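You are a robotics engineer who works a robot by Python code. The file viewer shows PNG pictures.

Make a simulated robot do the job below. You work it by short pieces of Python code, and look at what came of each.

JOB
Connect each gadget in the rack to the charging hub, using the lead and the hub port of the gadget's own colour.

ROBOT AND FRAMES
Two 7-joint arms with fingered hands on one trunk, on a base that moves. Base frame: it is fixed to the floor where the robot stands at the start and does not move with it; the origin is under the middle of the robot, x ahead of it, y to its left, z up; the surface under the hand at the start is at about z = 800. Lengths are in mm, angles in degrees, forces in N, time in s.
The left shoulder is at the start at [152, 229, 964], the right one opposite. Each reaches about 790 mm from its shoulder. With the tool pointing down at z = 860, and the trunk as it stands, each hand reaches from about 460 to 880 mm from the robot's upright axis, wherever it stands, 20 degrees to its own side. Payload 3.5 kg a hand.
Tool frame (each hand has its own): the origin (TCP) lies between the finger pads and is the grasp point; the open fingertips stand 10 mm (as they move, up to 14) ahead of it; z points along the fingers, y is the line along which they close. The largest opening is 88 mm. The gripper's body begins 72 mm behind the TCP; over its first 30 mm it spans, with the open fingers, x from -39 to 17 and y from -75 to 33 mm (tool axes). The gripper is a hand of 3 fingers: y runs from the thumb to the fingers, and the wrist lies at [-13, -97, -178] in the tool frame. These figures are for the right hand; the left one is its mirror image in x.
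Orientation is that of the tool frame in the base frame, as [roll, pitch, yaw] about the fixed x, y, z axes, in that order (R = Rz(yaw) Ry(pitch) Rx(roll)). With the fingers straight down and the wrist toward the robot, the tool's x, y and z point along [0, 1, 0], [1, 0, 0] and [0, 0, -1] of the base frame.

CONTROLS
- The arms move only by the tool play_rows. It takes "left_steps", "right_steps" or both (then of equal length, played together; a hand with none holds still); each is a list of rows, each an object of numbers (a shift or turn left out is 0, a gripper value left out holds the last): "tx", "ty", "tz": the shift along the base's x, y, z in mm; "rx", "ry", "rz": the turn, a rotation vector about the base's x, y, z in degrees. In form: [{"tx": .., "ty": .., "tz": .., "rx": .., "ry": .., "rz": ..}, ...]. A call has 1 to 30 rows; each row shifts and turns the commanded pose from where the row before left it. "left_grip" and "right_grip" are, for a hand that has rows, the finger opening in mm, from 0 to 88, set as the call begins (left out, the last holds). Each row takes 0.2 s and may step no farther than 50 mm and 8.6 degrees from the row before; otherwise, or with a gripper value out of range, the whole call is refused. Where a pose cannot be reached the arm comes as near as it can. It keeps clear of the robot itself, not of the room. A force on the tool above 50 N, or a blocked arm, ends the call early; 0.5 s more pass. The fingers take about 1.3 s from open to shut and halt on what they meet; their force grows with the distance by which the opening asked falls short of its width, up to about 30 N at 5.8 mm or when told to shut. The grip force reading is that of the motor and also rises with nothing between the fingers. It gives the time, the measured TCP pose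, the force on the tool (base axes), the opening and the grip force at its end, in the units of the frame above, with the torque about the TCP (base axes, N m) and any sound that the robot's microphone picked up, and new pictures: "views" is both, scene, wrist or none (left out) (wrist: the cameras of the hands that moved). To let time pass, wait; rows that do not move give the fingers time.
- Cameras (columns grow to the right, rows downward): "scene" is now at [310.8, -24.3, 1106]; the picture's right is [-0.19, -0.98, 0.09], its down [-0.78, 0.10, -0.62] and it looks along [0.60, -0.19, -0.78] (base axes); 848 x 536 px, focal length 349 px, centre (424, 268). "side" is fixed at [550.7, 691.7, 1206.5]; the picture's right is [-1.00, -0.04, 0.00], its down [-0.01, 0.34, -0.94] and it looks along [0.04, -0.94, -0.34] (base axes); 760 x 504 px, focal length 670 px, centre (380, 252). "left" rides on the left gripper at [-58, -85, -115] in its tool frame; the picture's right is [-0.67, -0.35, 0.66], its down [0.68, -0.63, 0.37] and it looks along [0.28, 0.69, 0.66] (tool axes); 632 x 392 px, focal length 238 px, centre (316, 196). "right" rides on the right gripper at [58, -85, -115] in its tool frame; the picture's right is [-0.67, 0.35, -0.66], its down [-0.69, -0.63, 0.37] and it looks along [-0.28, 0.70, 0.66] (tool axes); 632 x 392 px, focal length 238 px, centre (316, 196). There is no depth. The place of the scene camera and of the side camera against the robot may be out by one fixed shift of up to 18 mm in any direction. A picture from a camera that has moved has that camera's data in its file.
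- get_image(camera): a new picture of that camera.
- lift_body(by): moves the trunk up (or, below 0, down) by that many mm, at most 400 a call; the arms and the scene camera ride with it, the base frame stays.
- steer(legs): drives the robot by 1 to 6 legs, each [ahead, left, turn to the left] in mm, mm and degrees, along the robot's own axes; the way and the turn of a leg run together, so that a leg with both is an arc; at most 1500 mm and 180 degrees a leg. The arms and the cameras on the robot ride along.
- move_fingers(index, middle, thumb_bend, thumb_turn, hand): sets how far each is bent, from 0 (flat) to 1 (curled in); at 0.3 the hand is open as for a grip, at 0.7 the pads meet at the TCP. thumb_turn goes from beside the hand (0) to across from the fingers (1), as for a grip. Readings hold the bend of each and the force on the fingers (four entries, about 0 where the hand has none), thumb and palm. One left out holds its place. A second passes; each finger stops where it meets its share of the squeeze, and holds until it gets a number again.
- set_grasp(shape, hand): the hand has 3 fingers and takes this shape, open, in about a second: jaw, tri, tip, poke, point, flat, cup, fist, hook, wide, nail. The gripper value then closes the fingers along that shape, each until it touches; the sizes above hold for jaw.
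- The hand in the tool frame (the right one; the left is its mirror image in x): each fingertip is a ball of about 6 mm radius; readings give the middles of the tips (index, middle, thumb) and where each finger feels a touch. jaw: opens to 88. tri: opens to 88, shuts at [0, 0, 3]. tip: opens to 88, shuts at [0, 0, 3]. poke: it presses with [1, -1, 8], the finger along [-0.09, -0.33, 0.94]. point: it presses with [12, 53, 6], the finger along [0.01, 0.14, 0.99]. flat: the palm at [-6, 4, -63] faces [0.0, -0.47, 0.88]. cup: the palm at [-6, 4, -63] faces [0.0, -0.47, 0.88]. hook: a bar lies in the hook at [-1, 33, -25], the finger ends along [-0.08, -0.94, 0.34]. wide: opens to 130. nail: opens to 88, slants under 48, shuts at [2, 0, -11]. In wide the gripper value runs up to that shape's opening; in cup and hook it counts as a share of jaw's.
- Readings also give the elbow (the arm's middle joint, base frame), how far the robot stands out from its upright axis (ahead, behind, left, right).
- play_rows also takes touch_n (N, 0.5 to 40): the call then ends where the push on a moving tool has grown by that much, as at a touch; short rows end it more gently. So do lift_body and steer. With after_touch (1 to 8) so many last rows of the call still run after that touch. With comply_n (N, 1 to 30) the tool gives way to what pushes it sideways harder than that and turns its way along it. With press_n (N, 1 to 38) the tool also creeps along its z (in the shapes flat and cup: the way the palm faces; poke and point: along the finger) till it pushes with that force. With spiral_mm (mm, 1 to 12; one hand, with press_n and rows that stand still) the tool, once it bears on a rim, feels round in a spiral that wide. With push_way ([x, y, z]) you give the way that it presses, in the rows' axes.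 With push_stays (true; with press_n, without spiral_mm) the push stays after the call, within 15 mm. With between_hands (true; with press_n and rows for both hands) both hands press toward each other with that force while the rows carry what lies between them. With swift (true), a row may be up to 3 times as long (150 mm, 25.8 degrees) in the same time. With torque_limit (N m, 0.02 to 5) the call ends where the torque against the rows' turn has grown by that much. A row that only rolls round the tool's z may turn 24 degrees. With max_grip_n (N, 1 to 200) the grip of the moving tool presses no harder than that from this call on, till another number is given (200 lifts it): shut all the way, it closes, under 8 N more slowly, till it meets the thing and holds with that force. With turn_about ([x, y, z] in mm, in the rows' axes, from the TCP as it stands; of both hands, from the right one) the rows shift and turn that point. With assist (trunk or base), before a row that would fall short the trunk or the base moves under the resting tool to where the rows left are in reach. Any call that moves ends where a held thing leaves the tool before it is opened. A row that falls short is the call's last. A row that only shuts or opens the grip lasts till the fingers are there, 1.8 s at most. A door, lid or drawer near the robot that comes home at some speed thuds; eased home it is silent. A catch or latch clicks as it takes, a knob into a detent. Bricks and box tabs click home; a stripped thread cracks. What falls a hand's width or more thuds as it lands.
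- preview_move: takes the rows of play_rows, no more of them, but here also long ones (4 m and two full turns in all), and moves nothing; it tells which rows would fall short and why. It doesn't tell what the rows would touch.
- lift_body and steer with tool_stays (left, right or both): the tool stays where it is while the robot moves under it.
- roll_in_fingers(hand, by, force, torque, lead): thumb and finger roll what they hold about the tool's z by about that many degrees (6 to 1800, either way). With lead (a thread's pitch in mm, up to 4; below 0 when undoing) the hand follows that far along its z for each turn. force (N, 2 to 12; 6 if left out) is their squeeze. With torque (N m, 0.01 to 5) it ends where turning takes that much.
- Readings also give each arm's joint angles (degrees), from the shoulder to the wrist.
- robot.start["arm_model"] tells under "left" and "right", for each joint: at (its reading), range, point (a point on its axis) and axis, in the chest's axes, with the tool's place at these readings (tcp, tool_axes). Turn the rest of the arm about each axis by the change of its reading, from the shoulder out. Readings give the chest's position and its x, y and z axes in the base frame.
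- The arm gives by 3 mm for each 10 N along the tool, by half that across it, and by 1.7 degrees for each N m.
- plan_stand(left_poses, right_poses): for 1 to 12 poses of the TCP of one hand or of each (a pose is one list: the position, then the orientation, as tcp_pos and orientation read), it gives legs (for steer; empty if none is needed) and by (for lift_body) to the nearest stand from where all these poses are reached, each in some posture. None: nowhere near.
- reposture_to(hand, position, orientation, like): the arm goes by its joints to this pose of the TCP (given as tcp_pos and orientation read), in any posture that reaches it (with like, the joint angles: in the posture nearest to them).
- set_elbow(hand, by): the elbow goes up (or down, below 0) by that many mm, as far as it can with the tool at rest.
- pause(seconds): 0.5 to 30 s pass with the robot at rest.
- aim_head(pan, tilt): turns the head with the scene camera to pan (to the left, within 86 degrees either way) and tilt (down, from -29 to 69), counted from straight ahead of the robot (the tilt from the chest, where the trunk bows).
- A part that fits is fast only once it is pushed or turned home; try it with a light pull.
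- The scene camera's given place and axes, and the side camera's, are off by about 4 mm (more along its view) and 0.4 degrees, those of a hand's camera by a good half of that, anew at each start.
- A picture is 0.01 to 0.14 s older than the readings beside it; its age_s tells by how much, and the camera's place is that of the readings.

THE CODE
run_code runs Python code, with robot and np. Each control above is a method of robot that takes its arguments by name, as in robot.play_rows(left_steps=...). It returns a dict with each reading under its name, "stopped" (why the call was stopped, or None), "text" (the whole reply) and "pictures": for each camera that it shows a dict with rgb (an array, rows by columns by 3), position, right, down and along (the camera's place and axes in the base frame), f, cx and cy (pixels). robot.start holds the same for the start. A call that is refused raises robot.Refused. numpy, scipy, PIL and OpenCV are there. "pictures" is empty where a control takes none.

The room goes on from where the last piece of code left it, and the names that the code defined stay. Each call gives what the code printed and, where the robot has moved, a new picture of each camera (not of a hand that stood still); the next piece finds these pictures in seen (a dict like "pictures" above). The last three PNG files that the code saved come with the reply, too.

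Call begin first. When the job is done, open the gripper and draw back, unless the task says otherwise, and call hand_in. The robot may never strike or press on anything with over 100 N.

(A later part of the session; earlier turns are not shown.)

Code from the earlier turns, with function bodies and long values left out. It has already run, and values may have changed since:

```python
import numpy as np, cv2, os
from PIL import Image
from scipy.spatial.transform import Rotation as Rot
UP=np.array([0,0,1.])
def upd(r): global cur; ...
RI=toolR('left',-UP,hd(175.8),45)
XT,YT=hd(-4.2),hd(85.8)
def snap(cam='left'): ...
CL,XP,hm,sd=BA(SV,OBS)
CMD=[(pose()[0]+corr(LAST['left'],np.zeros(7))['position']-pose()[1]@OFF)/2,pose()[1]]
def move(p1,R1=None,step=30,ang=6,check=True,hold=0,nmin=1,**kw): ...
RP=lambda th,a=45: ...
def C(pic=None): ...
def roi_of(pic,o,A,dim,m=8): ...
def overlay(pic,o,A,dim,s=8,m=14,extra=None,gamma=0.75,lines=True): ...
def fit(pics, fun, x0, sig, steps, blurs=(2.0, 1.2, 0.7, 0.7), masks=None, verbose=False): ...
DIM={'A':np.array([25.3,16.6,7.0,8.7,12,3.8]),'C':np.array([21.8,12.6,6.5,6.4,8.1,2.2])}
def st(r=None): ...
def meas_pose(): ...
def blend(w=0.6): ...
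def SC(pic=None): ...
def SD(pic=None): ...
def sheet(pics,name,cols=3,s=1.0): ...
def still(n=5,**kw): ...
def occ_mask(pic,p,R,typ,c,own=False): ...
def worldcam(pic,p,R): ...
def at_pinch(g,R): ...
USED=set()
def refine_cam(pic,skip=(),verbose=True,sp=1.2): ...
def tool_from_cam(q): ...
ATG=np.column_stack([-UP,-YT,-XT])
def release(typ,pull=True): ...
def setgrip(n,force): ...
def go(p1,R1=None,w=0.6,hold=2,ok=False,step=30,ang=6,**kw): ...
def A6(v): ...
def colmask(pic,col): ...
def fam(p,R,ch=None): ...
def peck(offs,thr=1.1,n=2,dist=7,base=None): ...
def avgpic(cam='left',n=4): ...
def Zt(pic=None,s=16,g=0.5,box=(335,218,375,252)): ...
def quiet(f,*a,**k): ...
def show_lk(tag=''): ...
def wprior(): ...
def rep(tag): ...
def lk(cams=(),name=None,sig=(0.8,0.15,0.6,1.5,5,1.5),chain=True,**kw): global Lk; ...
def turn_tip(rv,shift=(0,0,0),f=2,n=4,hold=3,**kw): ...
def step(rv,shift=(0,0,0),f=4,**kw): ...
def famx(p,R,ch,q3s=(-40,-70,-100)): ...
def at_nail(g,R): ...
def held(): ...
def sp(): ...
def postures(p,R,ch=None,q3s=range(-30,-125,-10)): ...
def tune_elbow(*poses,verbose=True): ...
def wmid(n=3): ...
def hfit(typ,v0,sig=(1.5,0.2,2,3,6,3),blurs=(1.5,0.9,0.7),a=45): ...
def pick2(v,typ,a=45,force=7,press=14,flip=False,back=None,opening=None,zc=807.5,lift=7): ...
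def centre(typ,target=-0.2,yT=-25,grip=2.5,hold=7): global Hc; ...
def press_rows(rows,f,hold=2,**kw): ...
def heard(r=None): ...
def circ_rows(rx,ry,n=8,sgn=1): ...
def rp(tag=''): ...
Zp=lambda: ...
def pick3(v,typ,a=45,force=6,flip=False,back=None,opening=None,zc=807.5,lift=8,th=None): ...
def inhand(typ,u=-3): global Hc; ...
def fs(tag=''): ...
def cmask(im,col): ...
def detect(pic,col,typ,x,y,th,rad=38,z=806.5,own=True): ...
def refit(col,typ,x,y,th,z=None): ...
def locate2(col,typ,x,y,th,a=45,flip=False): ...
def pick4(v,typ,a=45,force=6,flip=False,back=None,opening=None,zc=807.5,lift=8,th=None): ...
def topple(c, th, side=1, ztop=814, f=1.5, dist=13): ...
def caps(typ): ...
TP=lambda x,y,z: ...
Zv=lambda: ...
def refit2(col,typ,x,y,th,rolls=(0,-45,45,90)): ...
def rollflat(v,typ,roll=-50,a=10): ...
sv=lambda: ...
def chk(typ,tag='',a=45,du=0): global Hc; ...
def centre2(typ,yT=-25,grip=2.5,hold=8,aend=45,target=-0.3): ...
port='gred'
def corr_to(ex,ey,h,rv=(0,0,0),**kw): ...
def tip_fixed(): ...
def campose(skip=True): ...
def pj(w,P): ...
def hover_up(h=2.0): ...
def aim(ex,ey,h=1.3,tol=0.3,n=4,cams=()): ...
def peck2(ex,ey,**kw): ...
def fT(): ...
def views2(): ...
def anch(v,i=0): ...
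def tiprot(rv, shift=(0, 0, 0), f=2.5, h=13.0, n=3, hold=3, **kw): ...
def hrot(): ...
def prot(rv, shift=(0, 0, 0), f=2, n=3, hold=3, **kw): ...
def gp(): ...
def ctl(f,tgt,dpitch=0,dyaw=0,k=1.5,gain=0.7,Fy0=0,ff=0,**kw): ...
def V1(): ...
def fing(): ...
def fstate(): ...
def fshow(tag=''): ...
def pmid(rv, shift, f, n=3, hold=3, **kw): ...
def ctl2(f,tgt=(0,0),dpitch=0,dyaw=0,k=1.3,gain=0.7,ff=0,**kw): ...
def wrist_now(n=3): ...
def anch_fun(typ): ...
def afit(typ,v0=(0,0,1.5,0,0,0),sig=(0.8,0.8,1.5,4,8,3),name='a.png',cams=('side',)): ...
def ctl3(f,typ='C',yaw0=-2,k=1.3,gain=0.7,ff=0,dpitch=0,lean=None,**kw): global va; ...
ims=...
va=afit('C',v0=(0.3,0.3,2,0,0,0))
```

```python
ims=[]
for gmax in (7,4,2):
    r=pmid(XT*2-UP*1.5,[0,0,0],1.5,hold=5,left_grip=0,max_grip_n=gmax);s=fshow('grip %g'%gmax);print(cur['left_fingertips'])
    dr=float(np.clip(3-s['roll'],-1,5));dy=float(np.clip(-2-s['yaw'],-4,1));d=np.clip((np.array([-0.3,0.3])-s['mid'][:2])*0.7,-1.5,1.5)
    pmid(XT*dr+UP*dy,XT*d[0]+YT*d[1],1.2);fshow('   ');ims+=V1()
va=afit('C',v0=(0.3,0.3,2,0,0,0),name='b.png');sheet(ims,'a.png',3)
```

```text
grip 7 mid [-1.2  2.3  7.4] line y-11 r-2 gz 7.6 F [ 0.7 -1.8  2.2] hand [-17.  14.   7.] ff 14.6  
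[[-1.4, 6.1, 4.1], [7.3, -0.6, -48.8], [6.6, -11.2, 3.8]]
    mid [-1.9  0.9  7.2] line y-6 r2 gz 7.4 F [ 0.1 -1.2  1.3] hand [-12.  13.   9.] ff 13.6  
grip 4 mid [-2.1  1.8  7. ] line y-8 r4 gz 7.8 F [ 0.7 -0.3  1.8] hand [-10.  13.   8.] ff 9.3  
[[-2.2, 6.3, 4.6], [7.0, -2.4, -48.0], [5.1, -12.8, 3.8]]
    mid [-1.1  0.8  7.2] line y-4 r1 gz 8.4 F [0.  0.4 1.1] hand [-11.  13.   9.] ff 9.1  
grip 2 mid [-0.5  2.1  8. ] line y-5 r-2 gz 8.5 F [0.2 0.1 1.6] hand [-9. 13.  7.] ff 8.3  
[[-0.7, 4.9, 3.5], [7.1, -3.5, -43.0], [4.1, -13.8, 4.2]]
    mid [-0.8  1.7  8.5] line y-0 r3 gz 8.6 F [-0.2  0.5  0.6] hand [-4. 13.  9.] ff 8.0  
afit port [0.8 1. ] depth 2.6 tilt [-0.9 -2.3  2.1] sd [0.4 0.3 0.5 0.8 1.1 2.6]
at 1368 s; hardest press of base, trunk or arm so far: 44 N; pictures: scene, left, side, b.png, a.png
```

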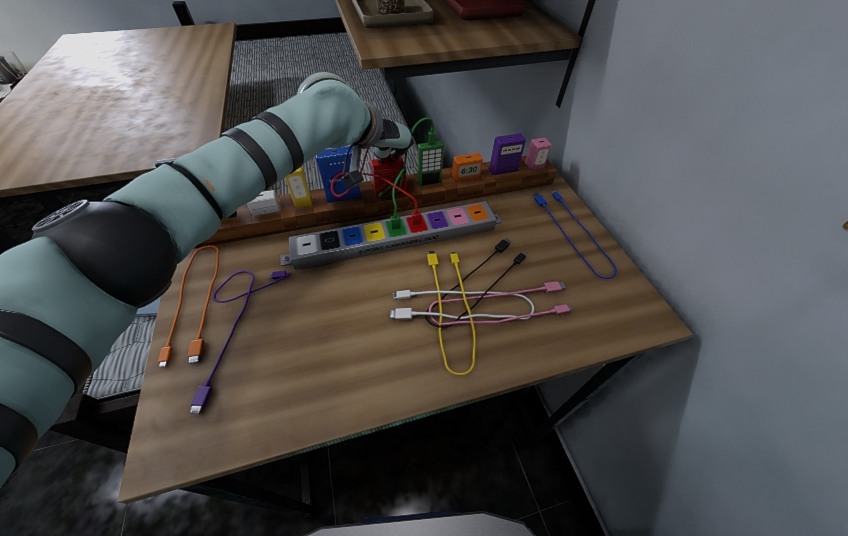

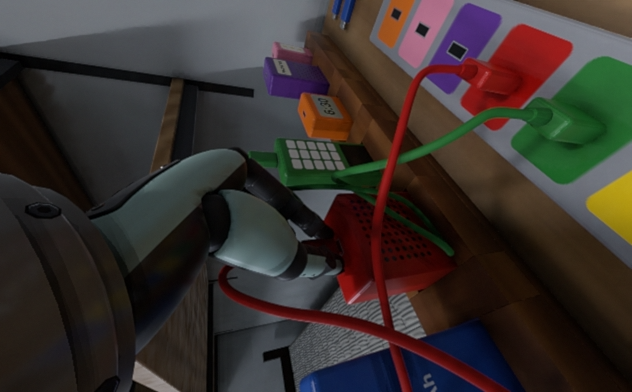

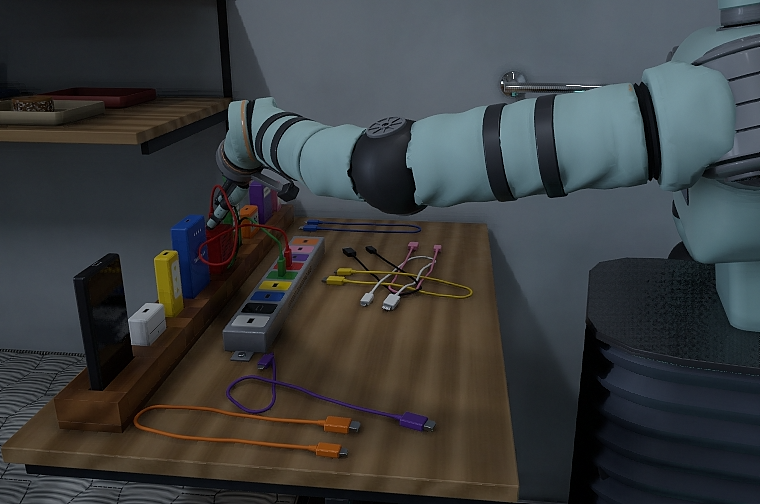

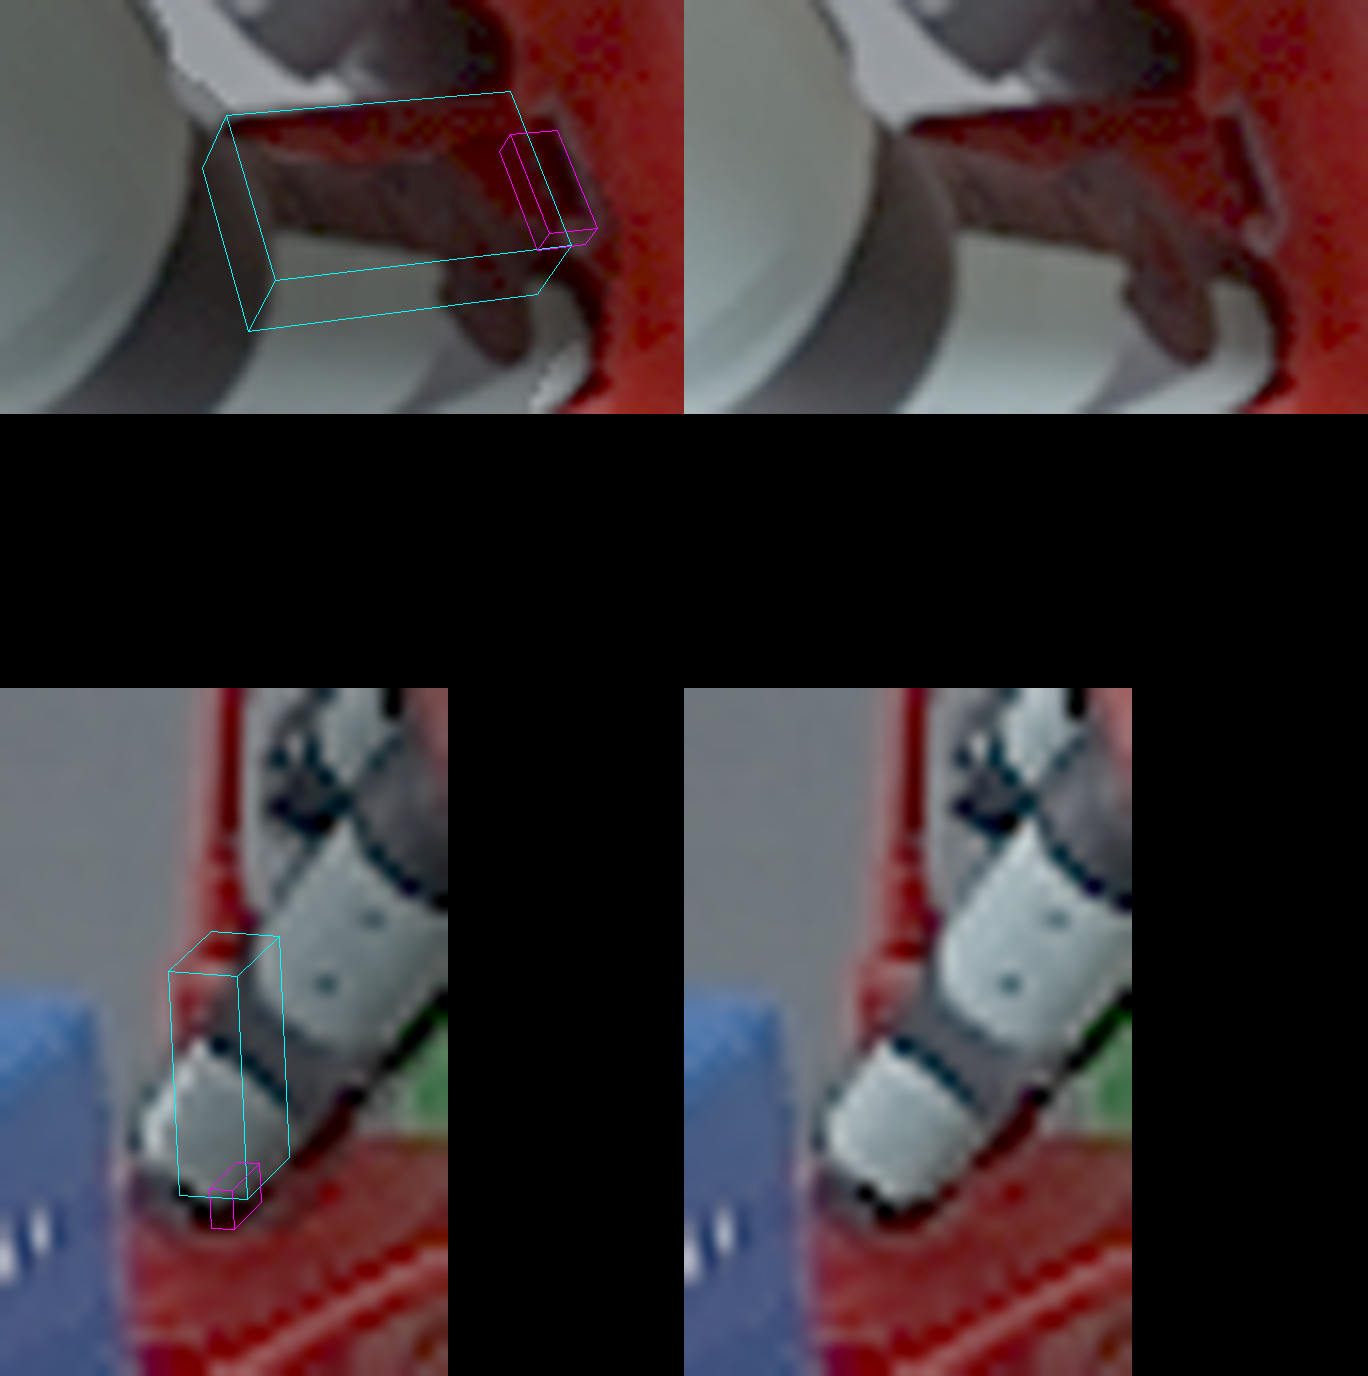

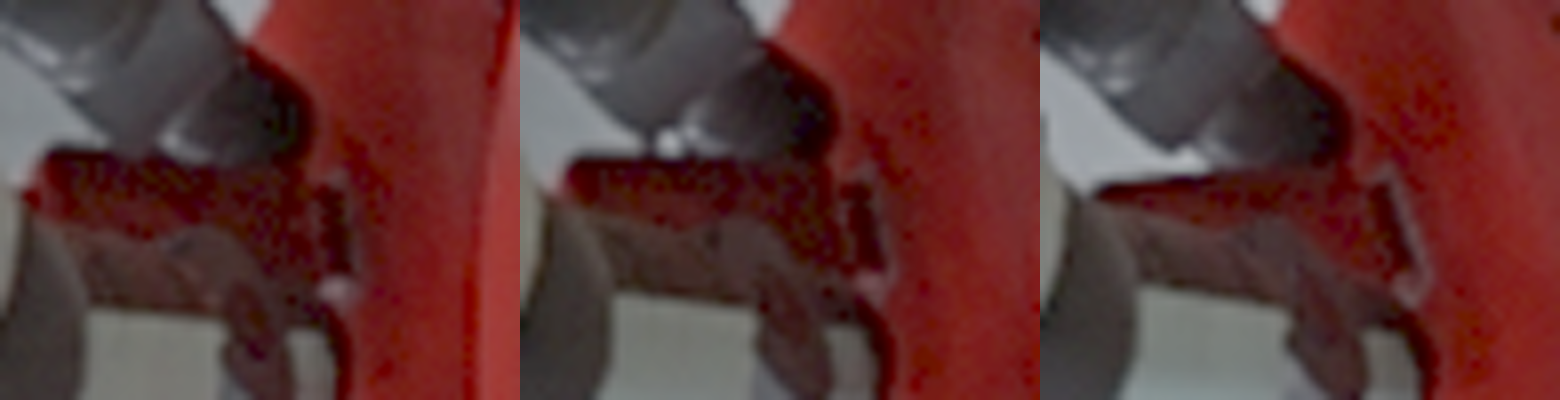

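```python
ims=[]
still(1);blend(1.0)
still(6,left_grip=15,max_grip_n=200);fshow('open');print(cur['left_fingertips'],cur['left_finger forces']);ims+=V1()
va=afit('C',v0=(0.3,0.3,2.5,0,0,0),name='b.png');sheet(ims,'a.png',3)
```

```text
open mid [-1.9 -2.1  9.3] line y10 r-0 gz 8.3 F [0.2 1.  1. ] hand [-4. 13.  9.] ff 0.1  
[[0.2, 12.7, 2.6], [6.7, -2.6, -40.1], [0.3, -15.0, 1.2]] [0.1, 0.1, 0.0, 0.1, 2.4, 0.1]
afit port [0.6 0.1] depth 1.8 tilt [ 2.1 -6.7 -0.3] sd [0.4 0.3 0.2 0.9 1.1 2.3]
at 1370 s; hardest press of base, trunk or arm so far: 44 N; pictures: scene, left, side, b.png, a.png
```

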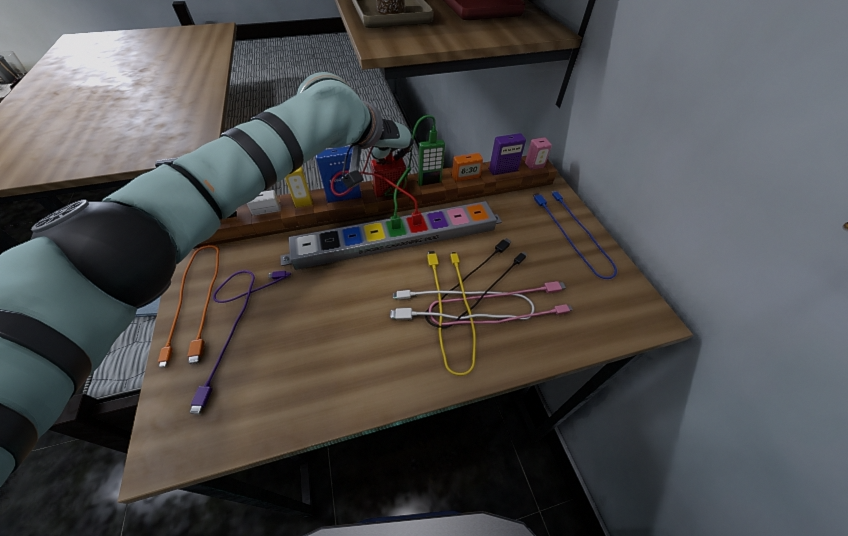

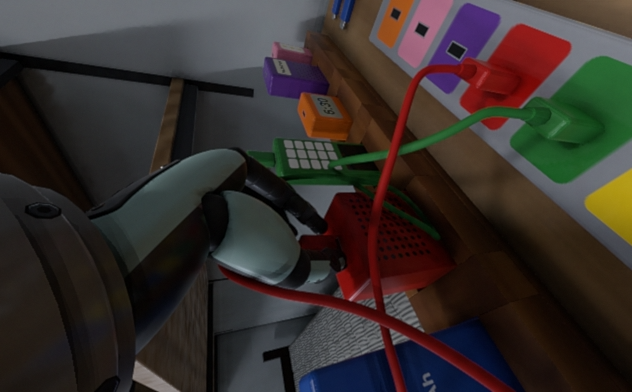

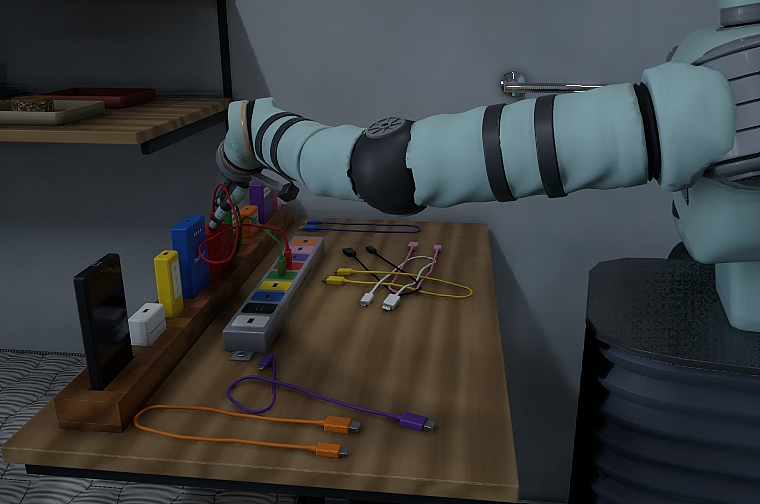

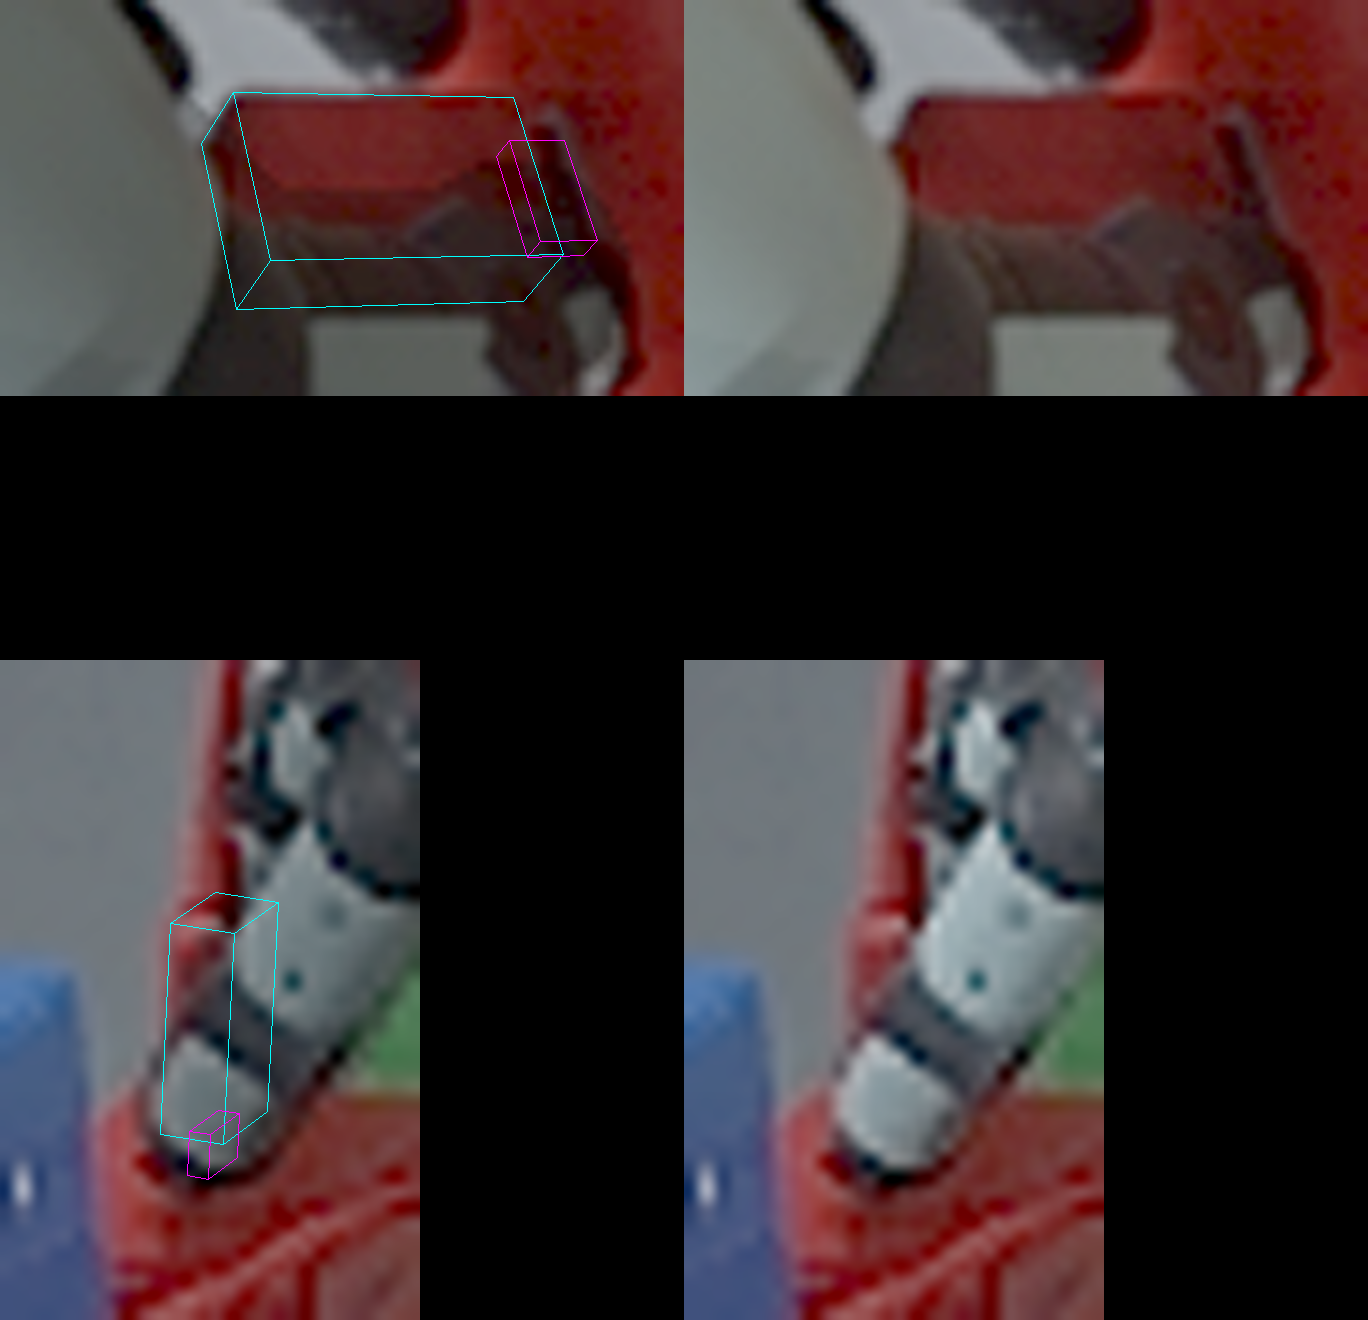

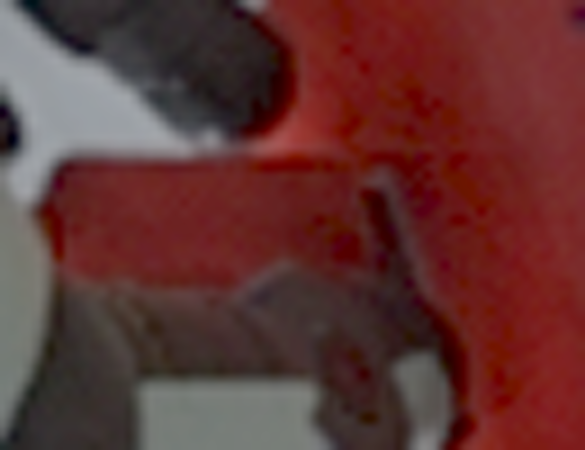

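```python
ims=[]
def Rh(roll=0,pitch=0,yaw=0): return Rot.from_rotvec(np.radians(XT*roll+YT*pitch+UP*yaw)).as_matrix()@RI
def mid_to(tgt,R=None,n=1,step=2,ang=3,**kw):
    for i in range(n):
        s=fstate();t=np.array(cur['left_fingertips']);m=(t[0]+t[2])/2;R1=CMD[1] if R is None else R
        d=np.array(tgt,float)-s['mid'];pm=CMD[0]+CMD[1]@m+XT*d[0]+YT*d[1]+UP*d[2]
        move(pm-R1@m,R1,step=step,ang=ang,hold=3,views='wrist',**kw)
    return fshow('mid_to')
mid_to((-0.3,0.3,9.5),Rh(-2,14,3));print(cur['left_finger forces']);ims+=V1()
mid_to((0,0.3,13),Rh(0,15,1));print(cur['left_finger forces']);ims+=V1()
mid_to((0,0.3,16.5),Rh(1,16,0));print(cur['left_finger forces']);ims+=V1()
va=afit('C',v0=(0.3,0.3,2.5,0,0,0),name='b.png');sheet(ims,'a.png',3)
```

```text
mid_to mid [-0.4 -1.4  8.5] line y2 r0 gz 7.6 F [-0.7  0.5  0.6] hand [-2. 14.  3.] ff 0.0  
[0.0, 0.0, 0.0, 0.0, 0.1, 0.0]
mid_to mid [ 0.3 -0.2 14. ] line y0 r2 gz 13.1 F [ 0.1  0.4 -0.4] hand [ 0. 15.  1.] ff 0.1  
[0.1, 0.0, 0.1, 0.0, 0.1, 0.0]
mid_to mid [ 0.4  0.1 15.3] line y-1 r3 gz 14.4 F [-0.2 -0.1 -0.2] hand [ 1. 16. -0.] ff 0.0  
[0.0, 0.1, 0.1, 0.0, 0.0, 0.0]
afit port [0.7 0.4] depth 1.9 tilt [-0.4 -0.3 -1.2] sd [0.2 0.2 0.3 1.3 1.6 1.6]
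at 1375 s; hardest press of base, trunk or arm so far: 44 N; pictures: scene, left, side, b.png, a.png
```

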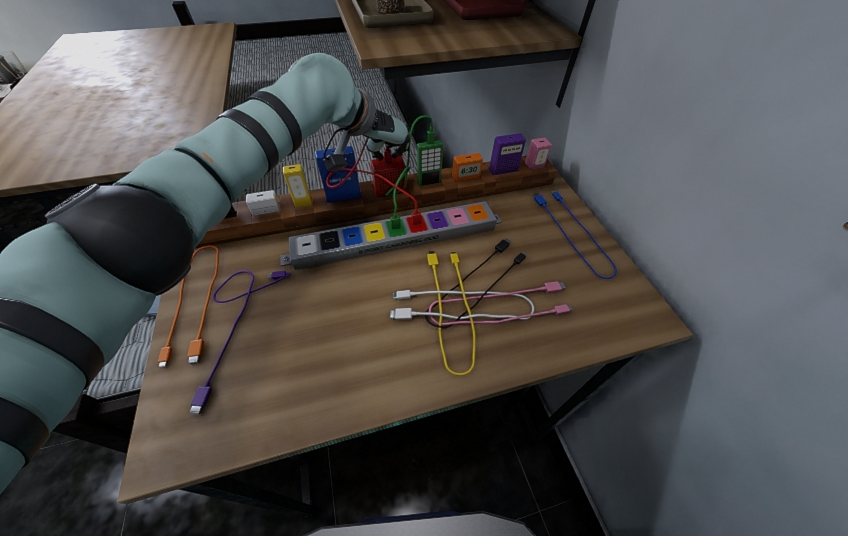

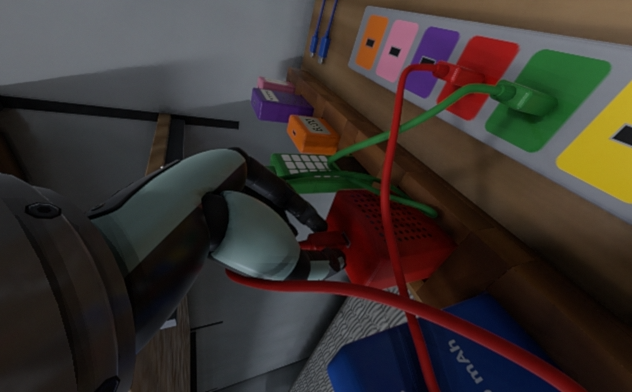

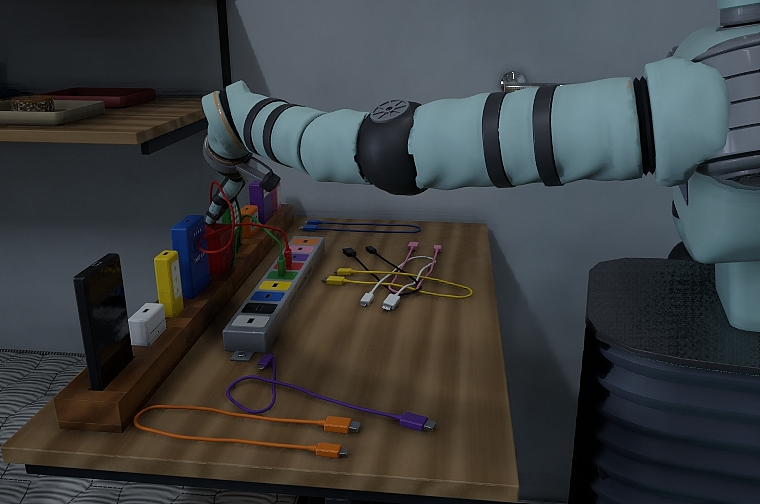

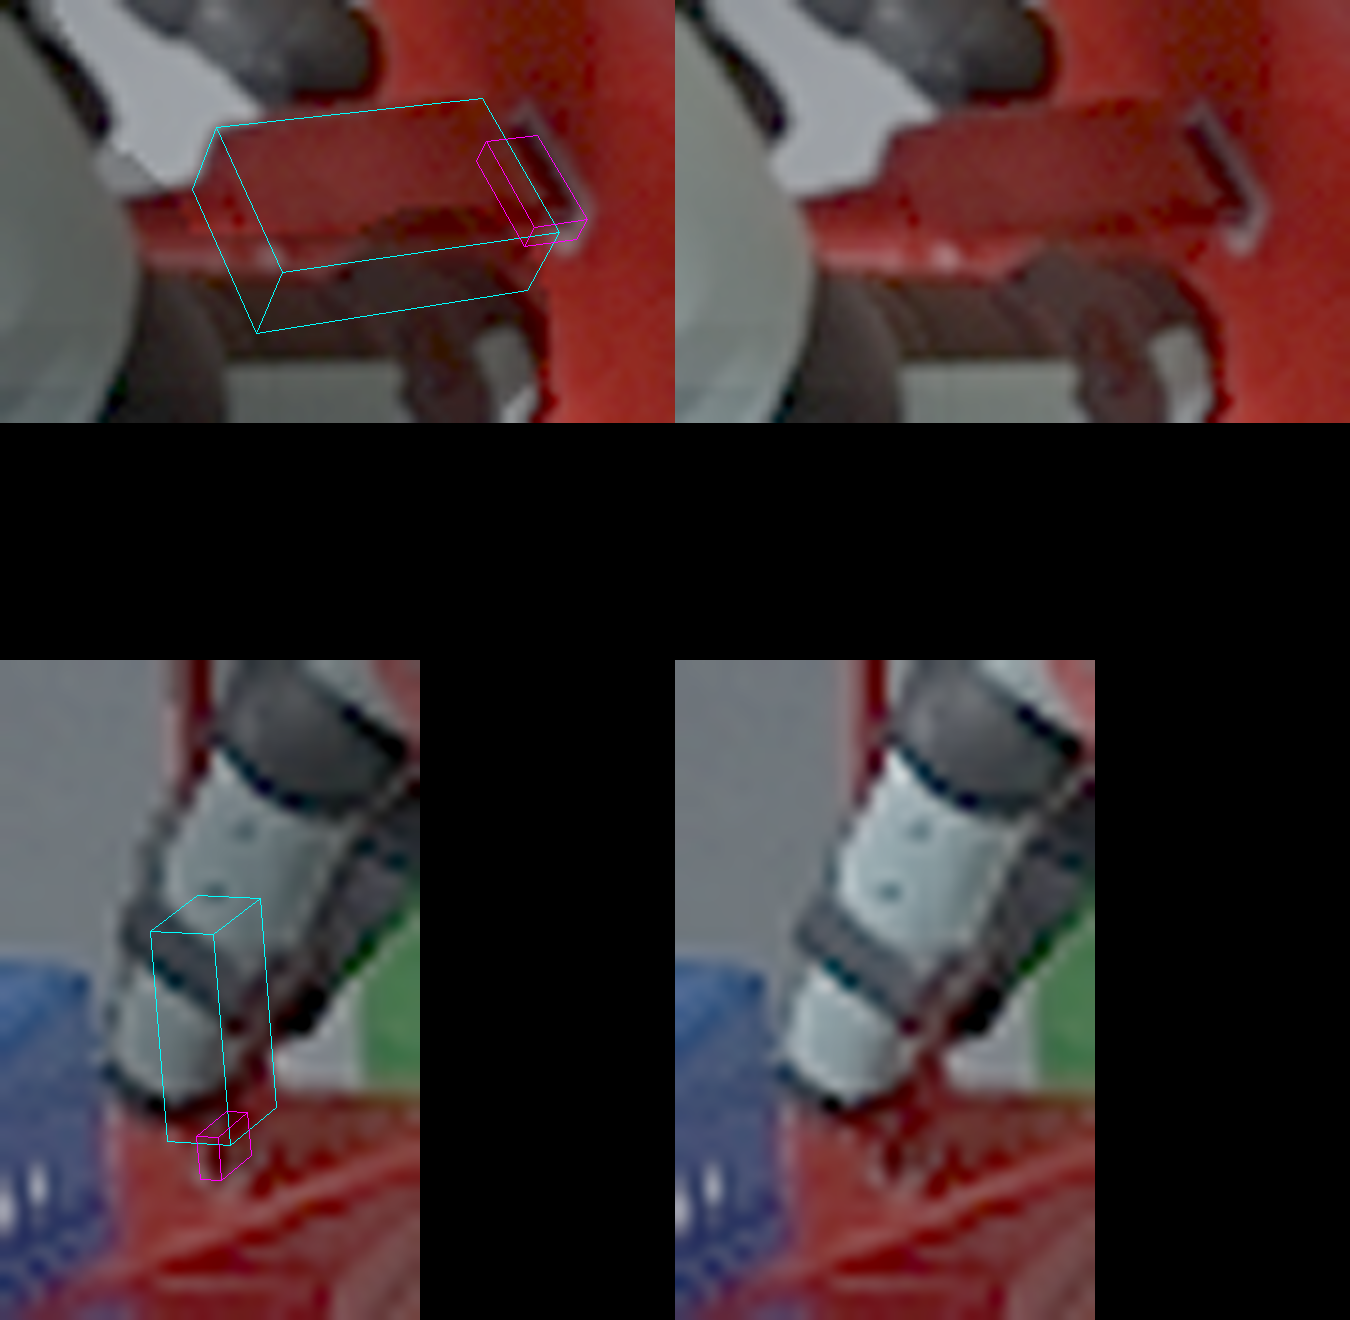

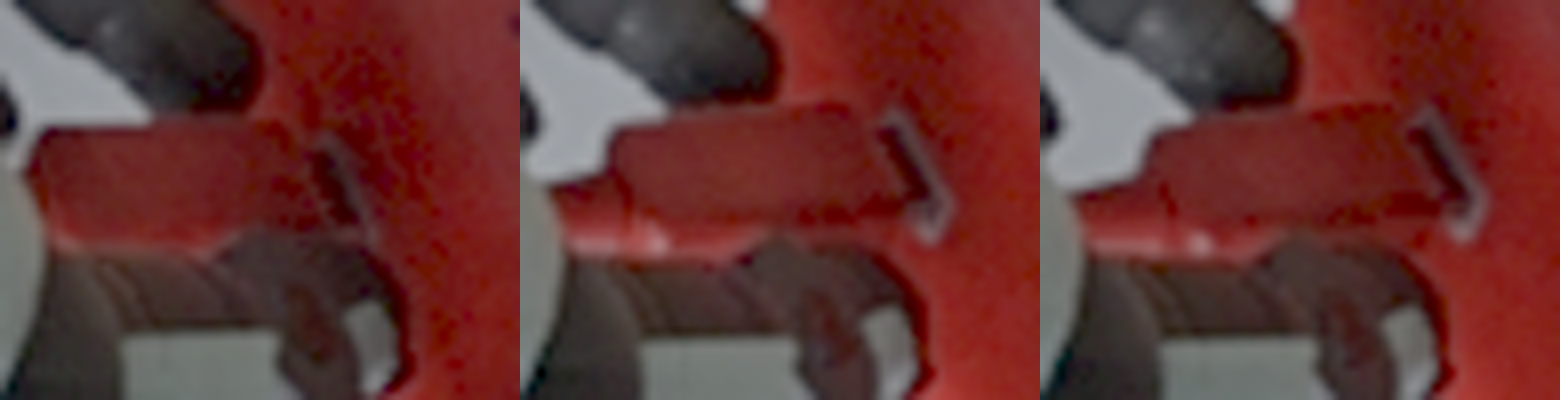

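```python
ims=[]
mid_to((0.2,0.5,18.3),Rh(2,18,0));print(cur['left_joint angles'])
still(8,left_grip=0,max_grip_n=10);still(2);fshow('shut');print(cur['left_fingertips']);ims+=V1()
va=afit('C',v0=(0.3,0.3,2.2,0,0,0),name=None)
s0=fstate();tg=s0['mid'][:2].copy()
def ctl4(f,tgt,yaw0,typ='C',k=1.5,gain=0.7,ff=0,fit_=True,**kw):
    global va
    s=fstate();F=fT();d=np.clip(gain*(np.array(tgt)-s['mid'][:2]),-1.2,1.2)
    roll=float(np.clip(k*(F[1]-d[1]*0.9),-3.5,3.5))+ff;dyaw=float(np.clip(0.6*(yaw0-s['yaw']),-3,3))
    pmid(XT*roll+UP*dyaw,XT*d[0]+YT*d[1],f,**kw);hd_=bool(heard());s=fshow('f%.1f'%f)
    if fit_: va=afit(typ,v0=np.r_[va[:2]*0.5,va[2],va[3:]*0.5],name=None)
    ims.extend(V1());return hd_
for f in (3,6,8.5,10.5,12.5):
    h=ctl4(f,(0.4,0.4),s0['yaw']-1,ff=-0.8,hold=4)
    if h or abs(fT()[1])>2.5 or abs(va[3:5]).max()>9: break
sheet(ims,'a.png',3)
```

```text
mid_to mid [ 0.5 -0.3 19. ] line y-1 r4 gz 18.1 F [-0.3  0.2 -0.4] hand [ 2. 18. -0.] ff 0.0  
[90.7, 13.8, -47.7, 27.4, 95.1, -60.6, -49.8]
shut mid [ 0.2 -0.1 18.2] line y5 r7 gz 18.2 F [-0.3  0.1  0.2] hand [ 2. 18. -0.] ff 10.1  
[[0.3, 9.6, 4.3], [7.3, -1.8, -49.4], [-0.5, -10.6, 1.7]]
afit port [0.2 0.5] depth 1.9 tilt [-2.3 -1.   0.7] sd [0.2 0.2 0.2 0.8 1.  1.5]
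f3.0 mid [ 1.   0.2 17.9] line y-1 r8 gz 17.7 F [-0.1 -0.4  2.9] hand [ 1. 18. -1.] ff 10.7  
afit port [0.2 0.4] depth 1.5 tilt [-3.3 -2.1 -1.3] sd [0.2 0.2 0.3 0.8 1.  1.5]
f6.0 mid [ 0.4 -0.2 17.2] line y-1 r7 gz 16.8 F [-0.3 -0.7  6. ] hand [-1. 18.  2.] ff 10.9  
afit port [-0.1  0.2] depth 1.6 tilt [-3.1 -3.3 -2.3] sd [0.3 0.2 0.3 0.9 1.1 1.5]
f8.5 mid [ 0.9  0.4 16.3] line y2 r5 gz 15.9 F [-0.4 -0.4  7.7] hand [-4. 18.  4.] ff 11.1  
afit port [0.3 0.2] depth 1.8 tilt [-4.  -2.9 -1.8] sd [0.3 0.2 0.3 0.8 1.2 1.5]
f10.5 mid [ 0.3  0.6 15.6] line y2 r6 gz 14.8 F [-0.7 -0.4 10. ] hand [-6. 18.  5.] ff 11.5  
afit port [-0.5  0.6] depth 2.3 tilt [-3.8 -3.3 -1. ] sd [0.2 0.2 0.3 1.1 1.3 1.4]
f12.5 mid [ 0.5  0.4 11.4] line y0 r4 gz 10.7 F [-0.3  0.  10.6] hand [-7. 18.  6.] ff 10.8  ['heard: snap']
afit port [-0.5  1. ] depth 2.5 tilt [-2.  -2.7 -4.2] sd [0.3 0.3 0.3 0.7 0.9 2.1]
at 1389 s; hardest press of base, trunk or arm so far: 44 N; pictures: scene, left, side, a.png
```

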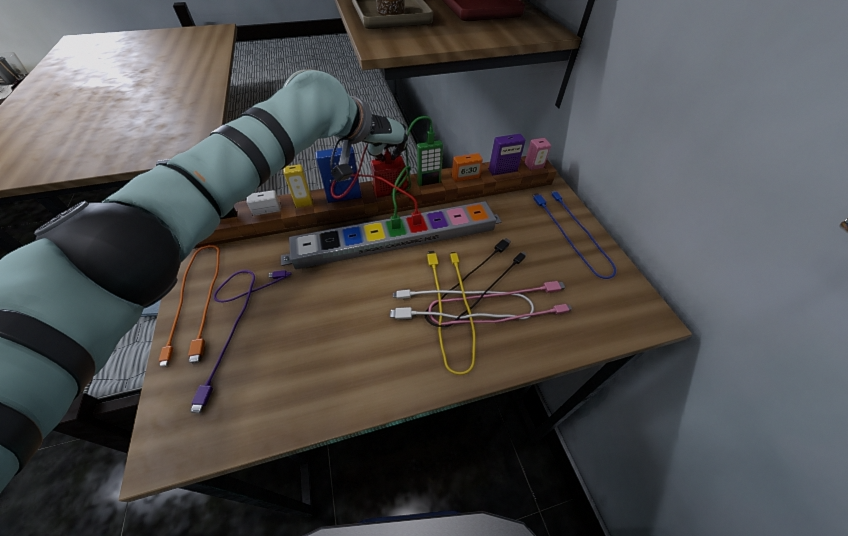

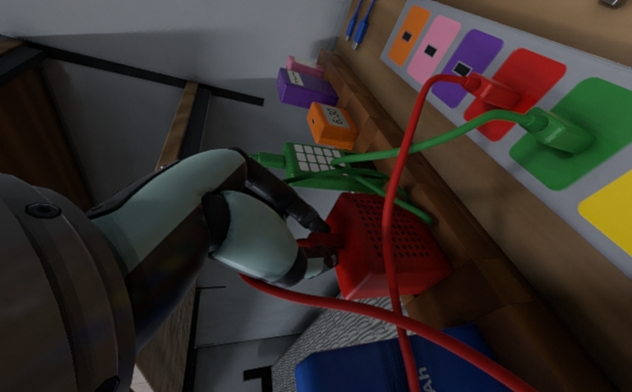

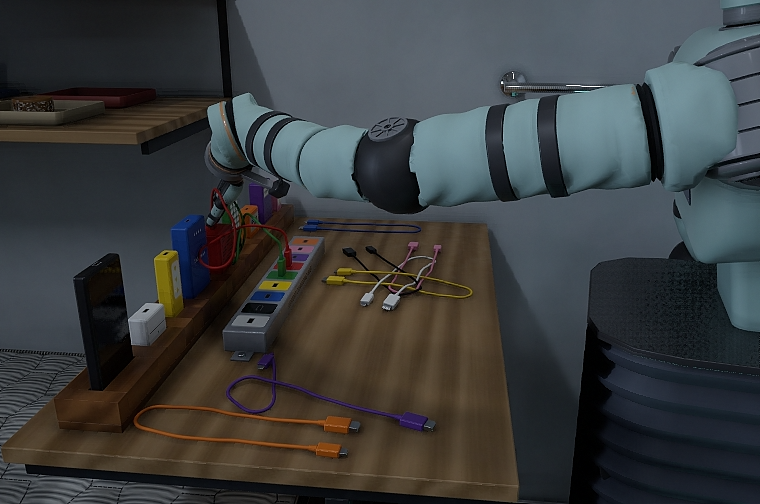

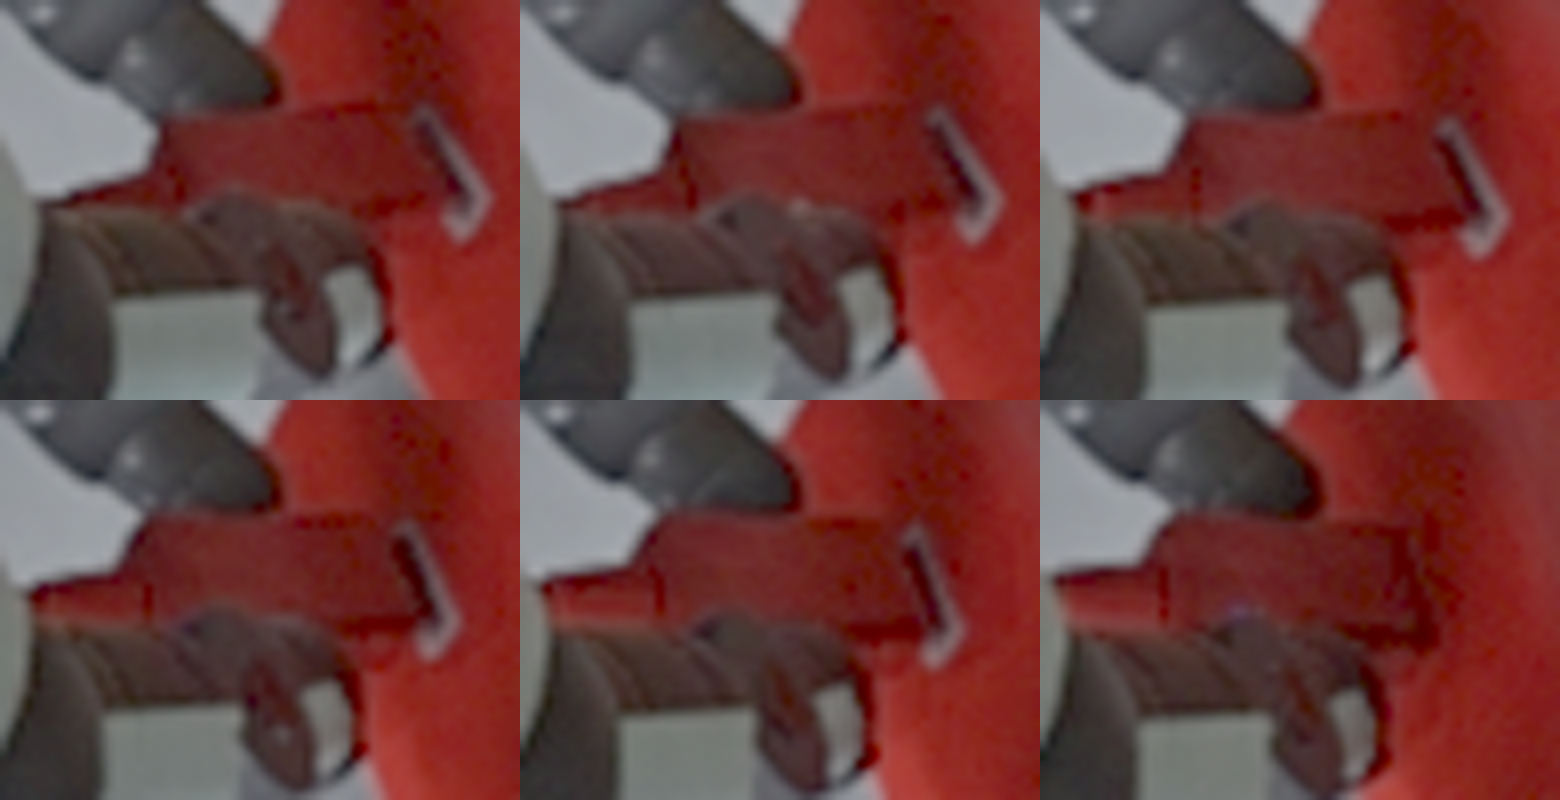

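```python
ims=[]
ctl4(13,(0.4,0.4),s0['yaw']-1,hold=4,fit_=False)
pmid(XT*4-UP*3,[0,0,0],4,hold=4);fshow()
release('C',pull=False);USED.add('gred')
go(CMD[0]+[-25,0,45],step=10);st()
Image.fromarray(snap()['rgb']).save('c.png')
sheet([overlay(SD(avgpic('side',4)),XP[port],ATG,DIM['C'],s=10,m=16,gamma=0.6),overlay(SC(avgpic('scene',4)),XP[port],ATG,DIM['C'],s=10,m=16,gamma=0.6),overlay(C(snap()),XP[port],ATG,DIM['C'],s=8,m=16,gamma=0.5)],'a.png',3)
```

```text
f13.0 mid [ 0.6  0.1 11.2] line y2 r4 gz 10.4 F [-0.8  0.6 12.9] hand [-7. 18.  9.] ff 11.2  
 mid [ 0.1 -0.3 12.4] line y6 r7 gz 11.8 F [-0.6 -0.4  4.7] hand [-3. 18.  6.] ff 11.1  
t 1398.5 stop None dev [-0.3 -0.2 -0.9] [-0. -0.  0.] F [0.3, 0.2, 0.3] [0.13, 0.24, 0.47] w 22.9 gf 0.1 ff [0.0, 0.1, 0.1, 0.0, 0.0, 0.1] q [ 88.  24. -51.  54.  86. -62. -21.] 
t 1400.5 stop None dev [-0.5  0.3 -0.4] [-0. -0.  0.] F [-0.3, 0.4, 0.0] [-0.15, -0.1, -0.07] w 22.9 gf 0.0 ff [0.0, 0.0, 0.1, 0.0, 0.1, 0.1] q [ 90.  28. -51.  64.  86. -69. -10.]
at 1401 s; hardest press of base, trunk or arm so far: 44 N; pictures: scene, left, side, c.png, a.png
```

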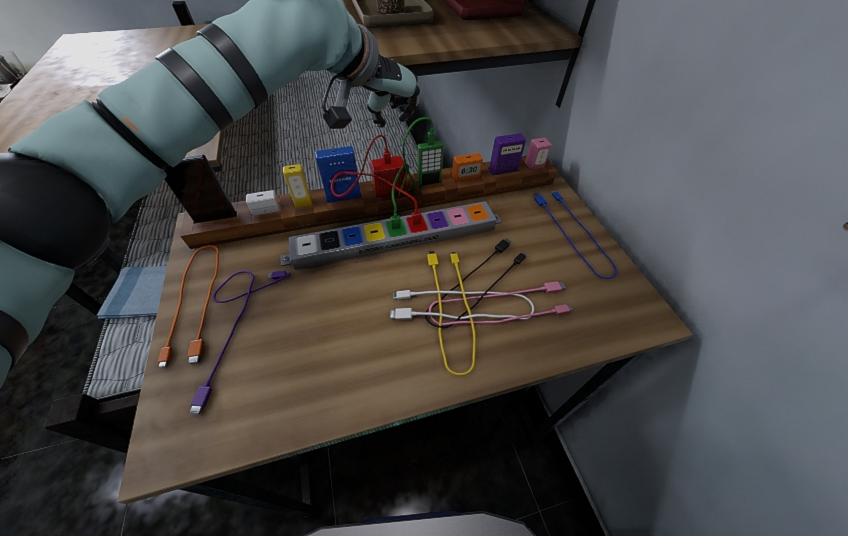

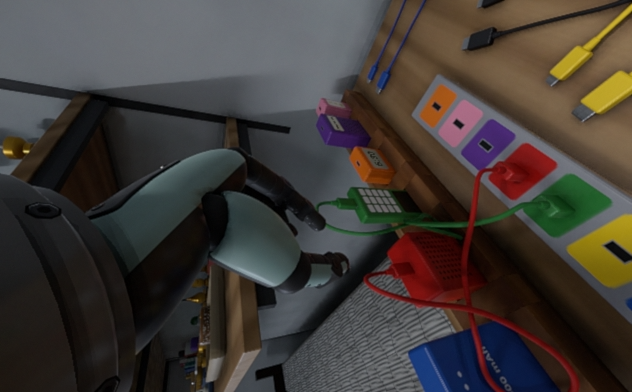

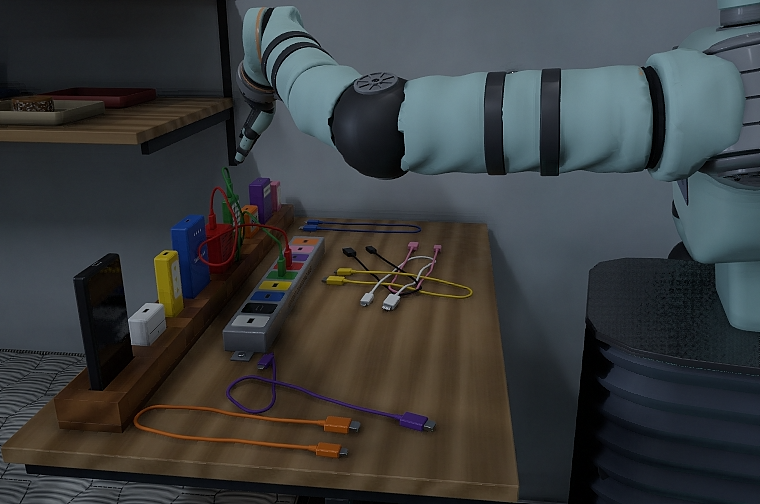

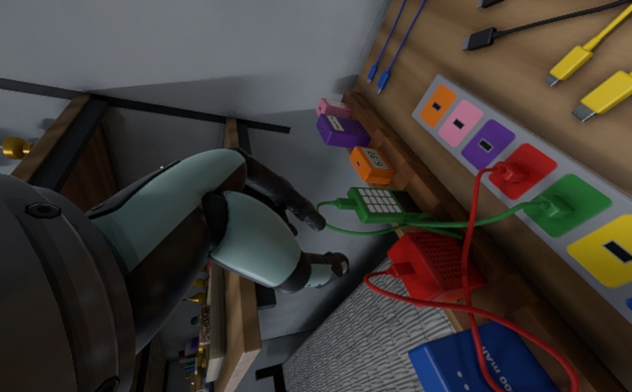

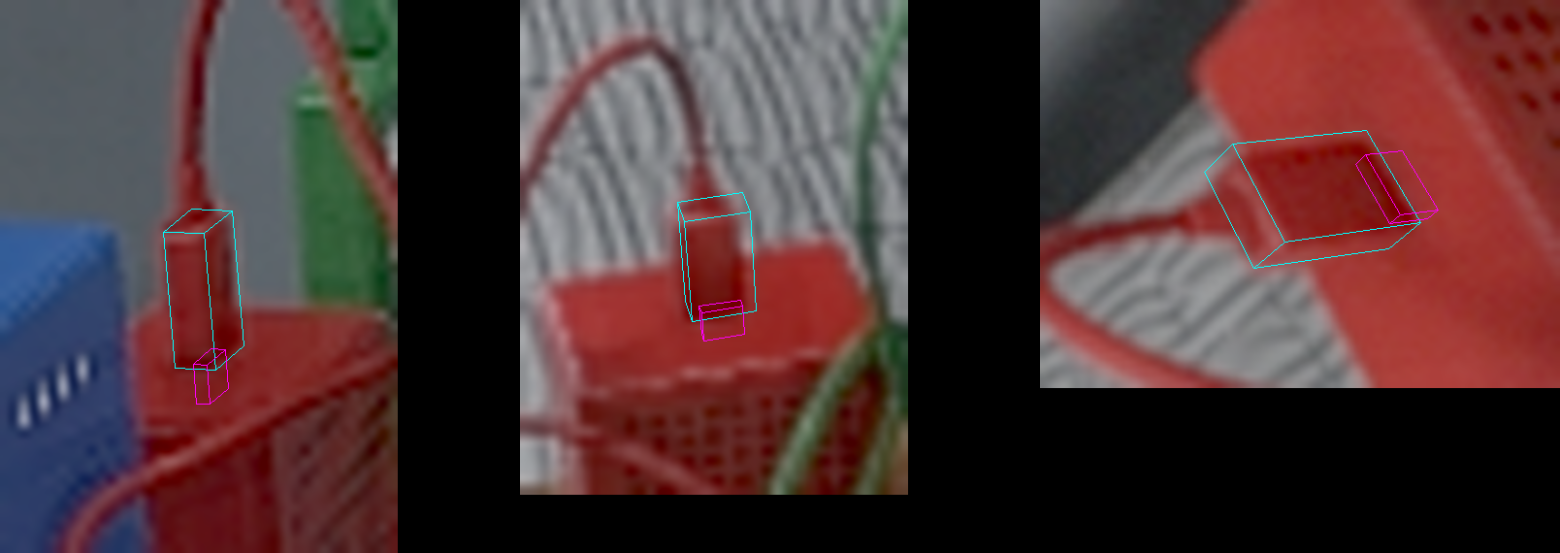

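```python
go(CMD[0]+[-130,0,20],step=25)
go(*at_pinch([600,-380,930],RP(-100,20)));st()
w=C(avgpic(n=3));Image.fromarray(cv2.resize(w['rgb'],None,fx=2.4,fy=2.4,interpolation=cv2.INTER_CUBIC)).save('a.png')
```

```text
t 1407.2 stop None dev [ 0.4 -0.5  1.2] [-0.   0.2 -0. ] F [-0.5, 0.3, 0.2] [-0.02, -0.27, 0.21] w 22.9 gf 0.0 ff [0.0, 0.0, 0.0, 0.1, 0.0, 0.0] q [ 86.   7. -58.  77.  63. -98. 121.]
at 1407 s; hardest press of base, trunk or arm so far: 44 N; pictures: scene, left, side, a.png
```

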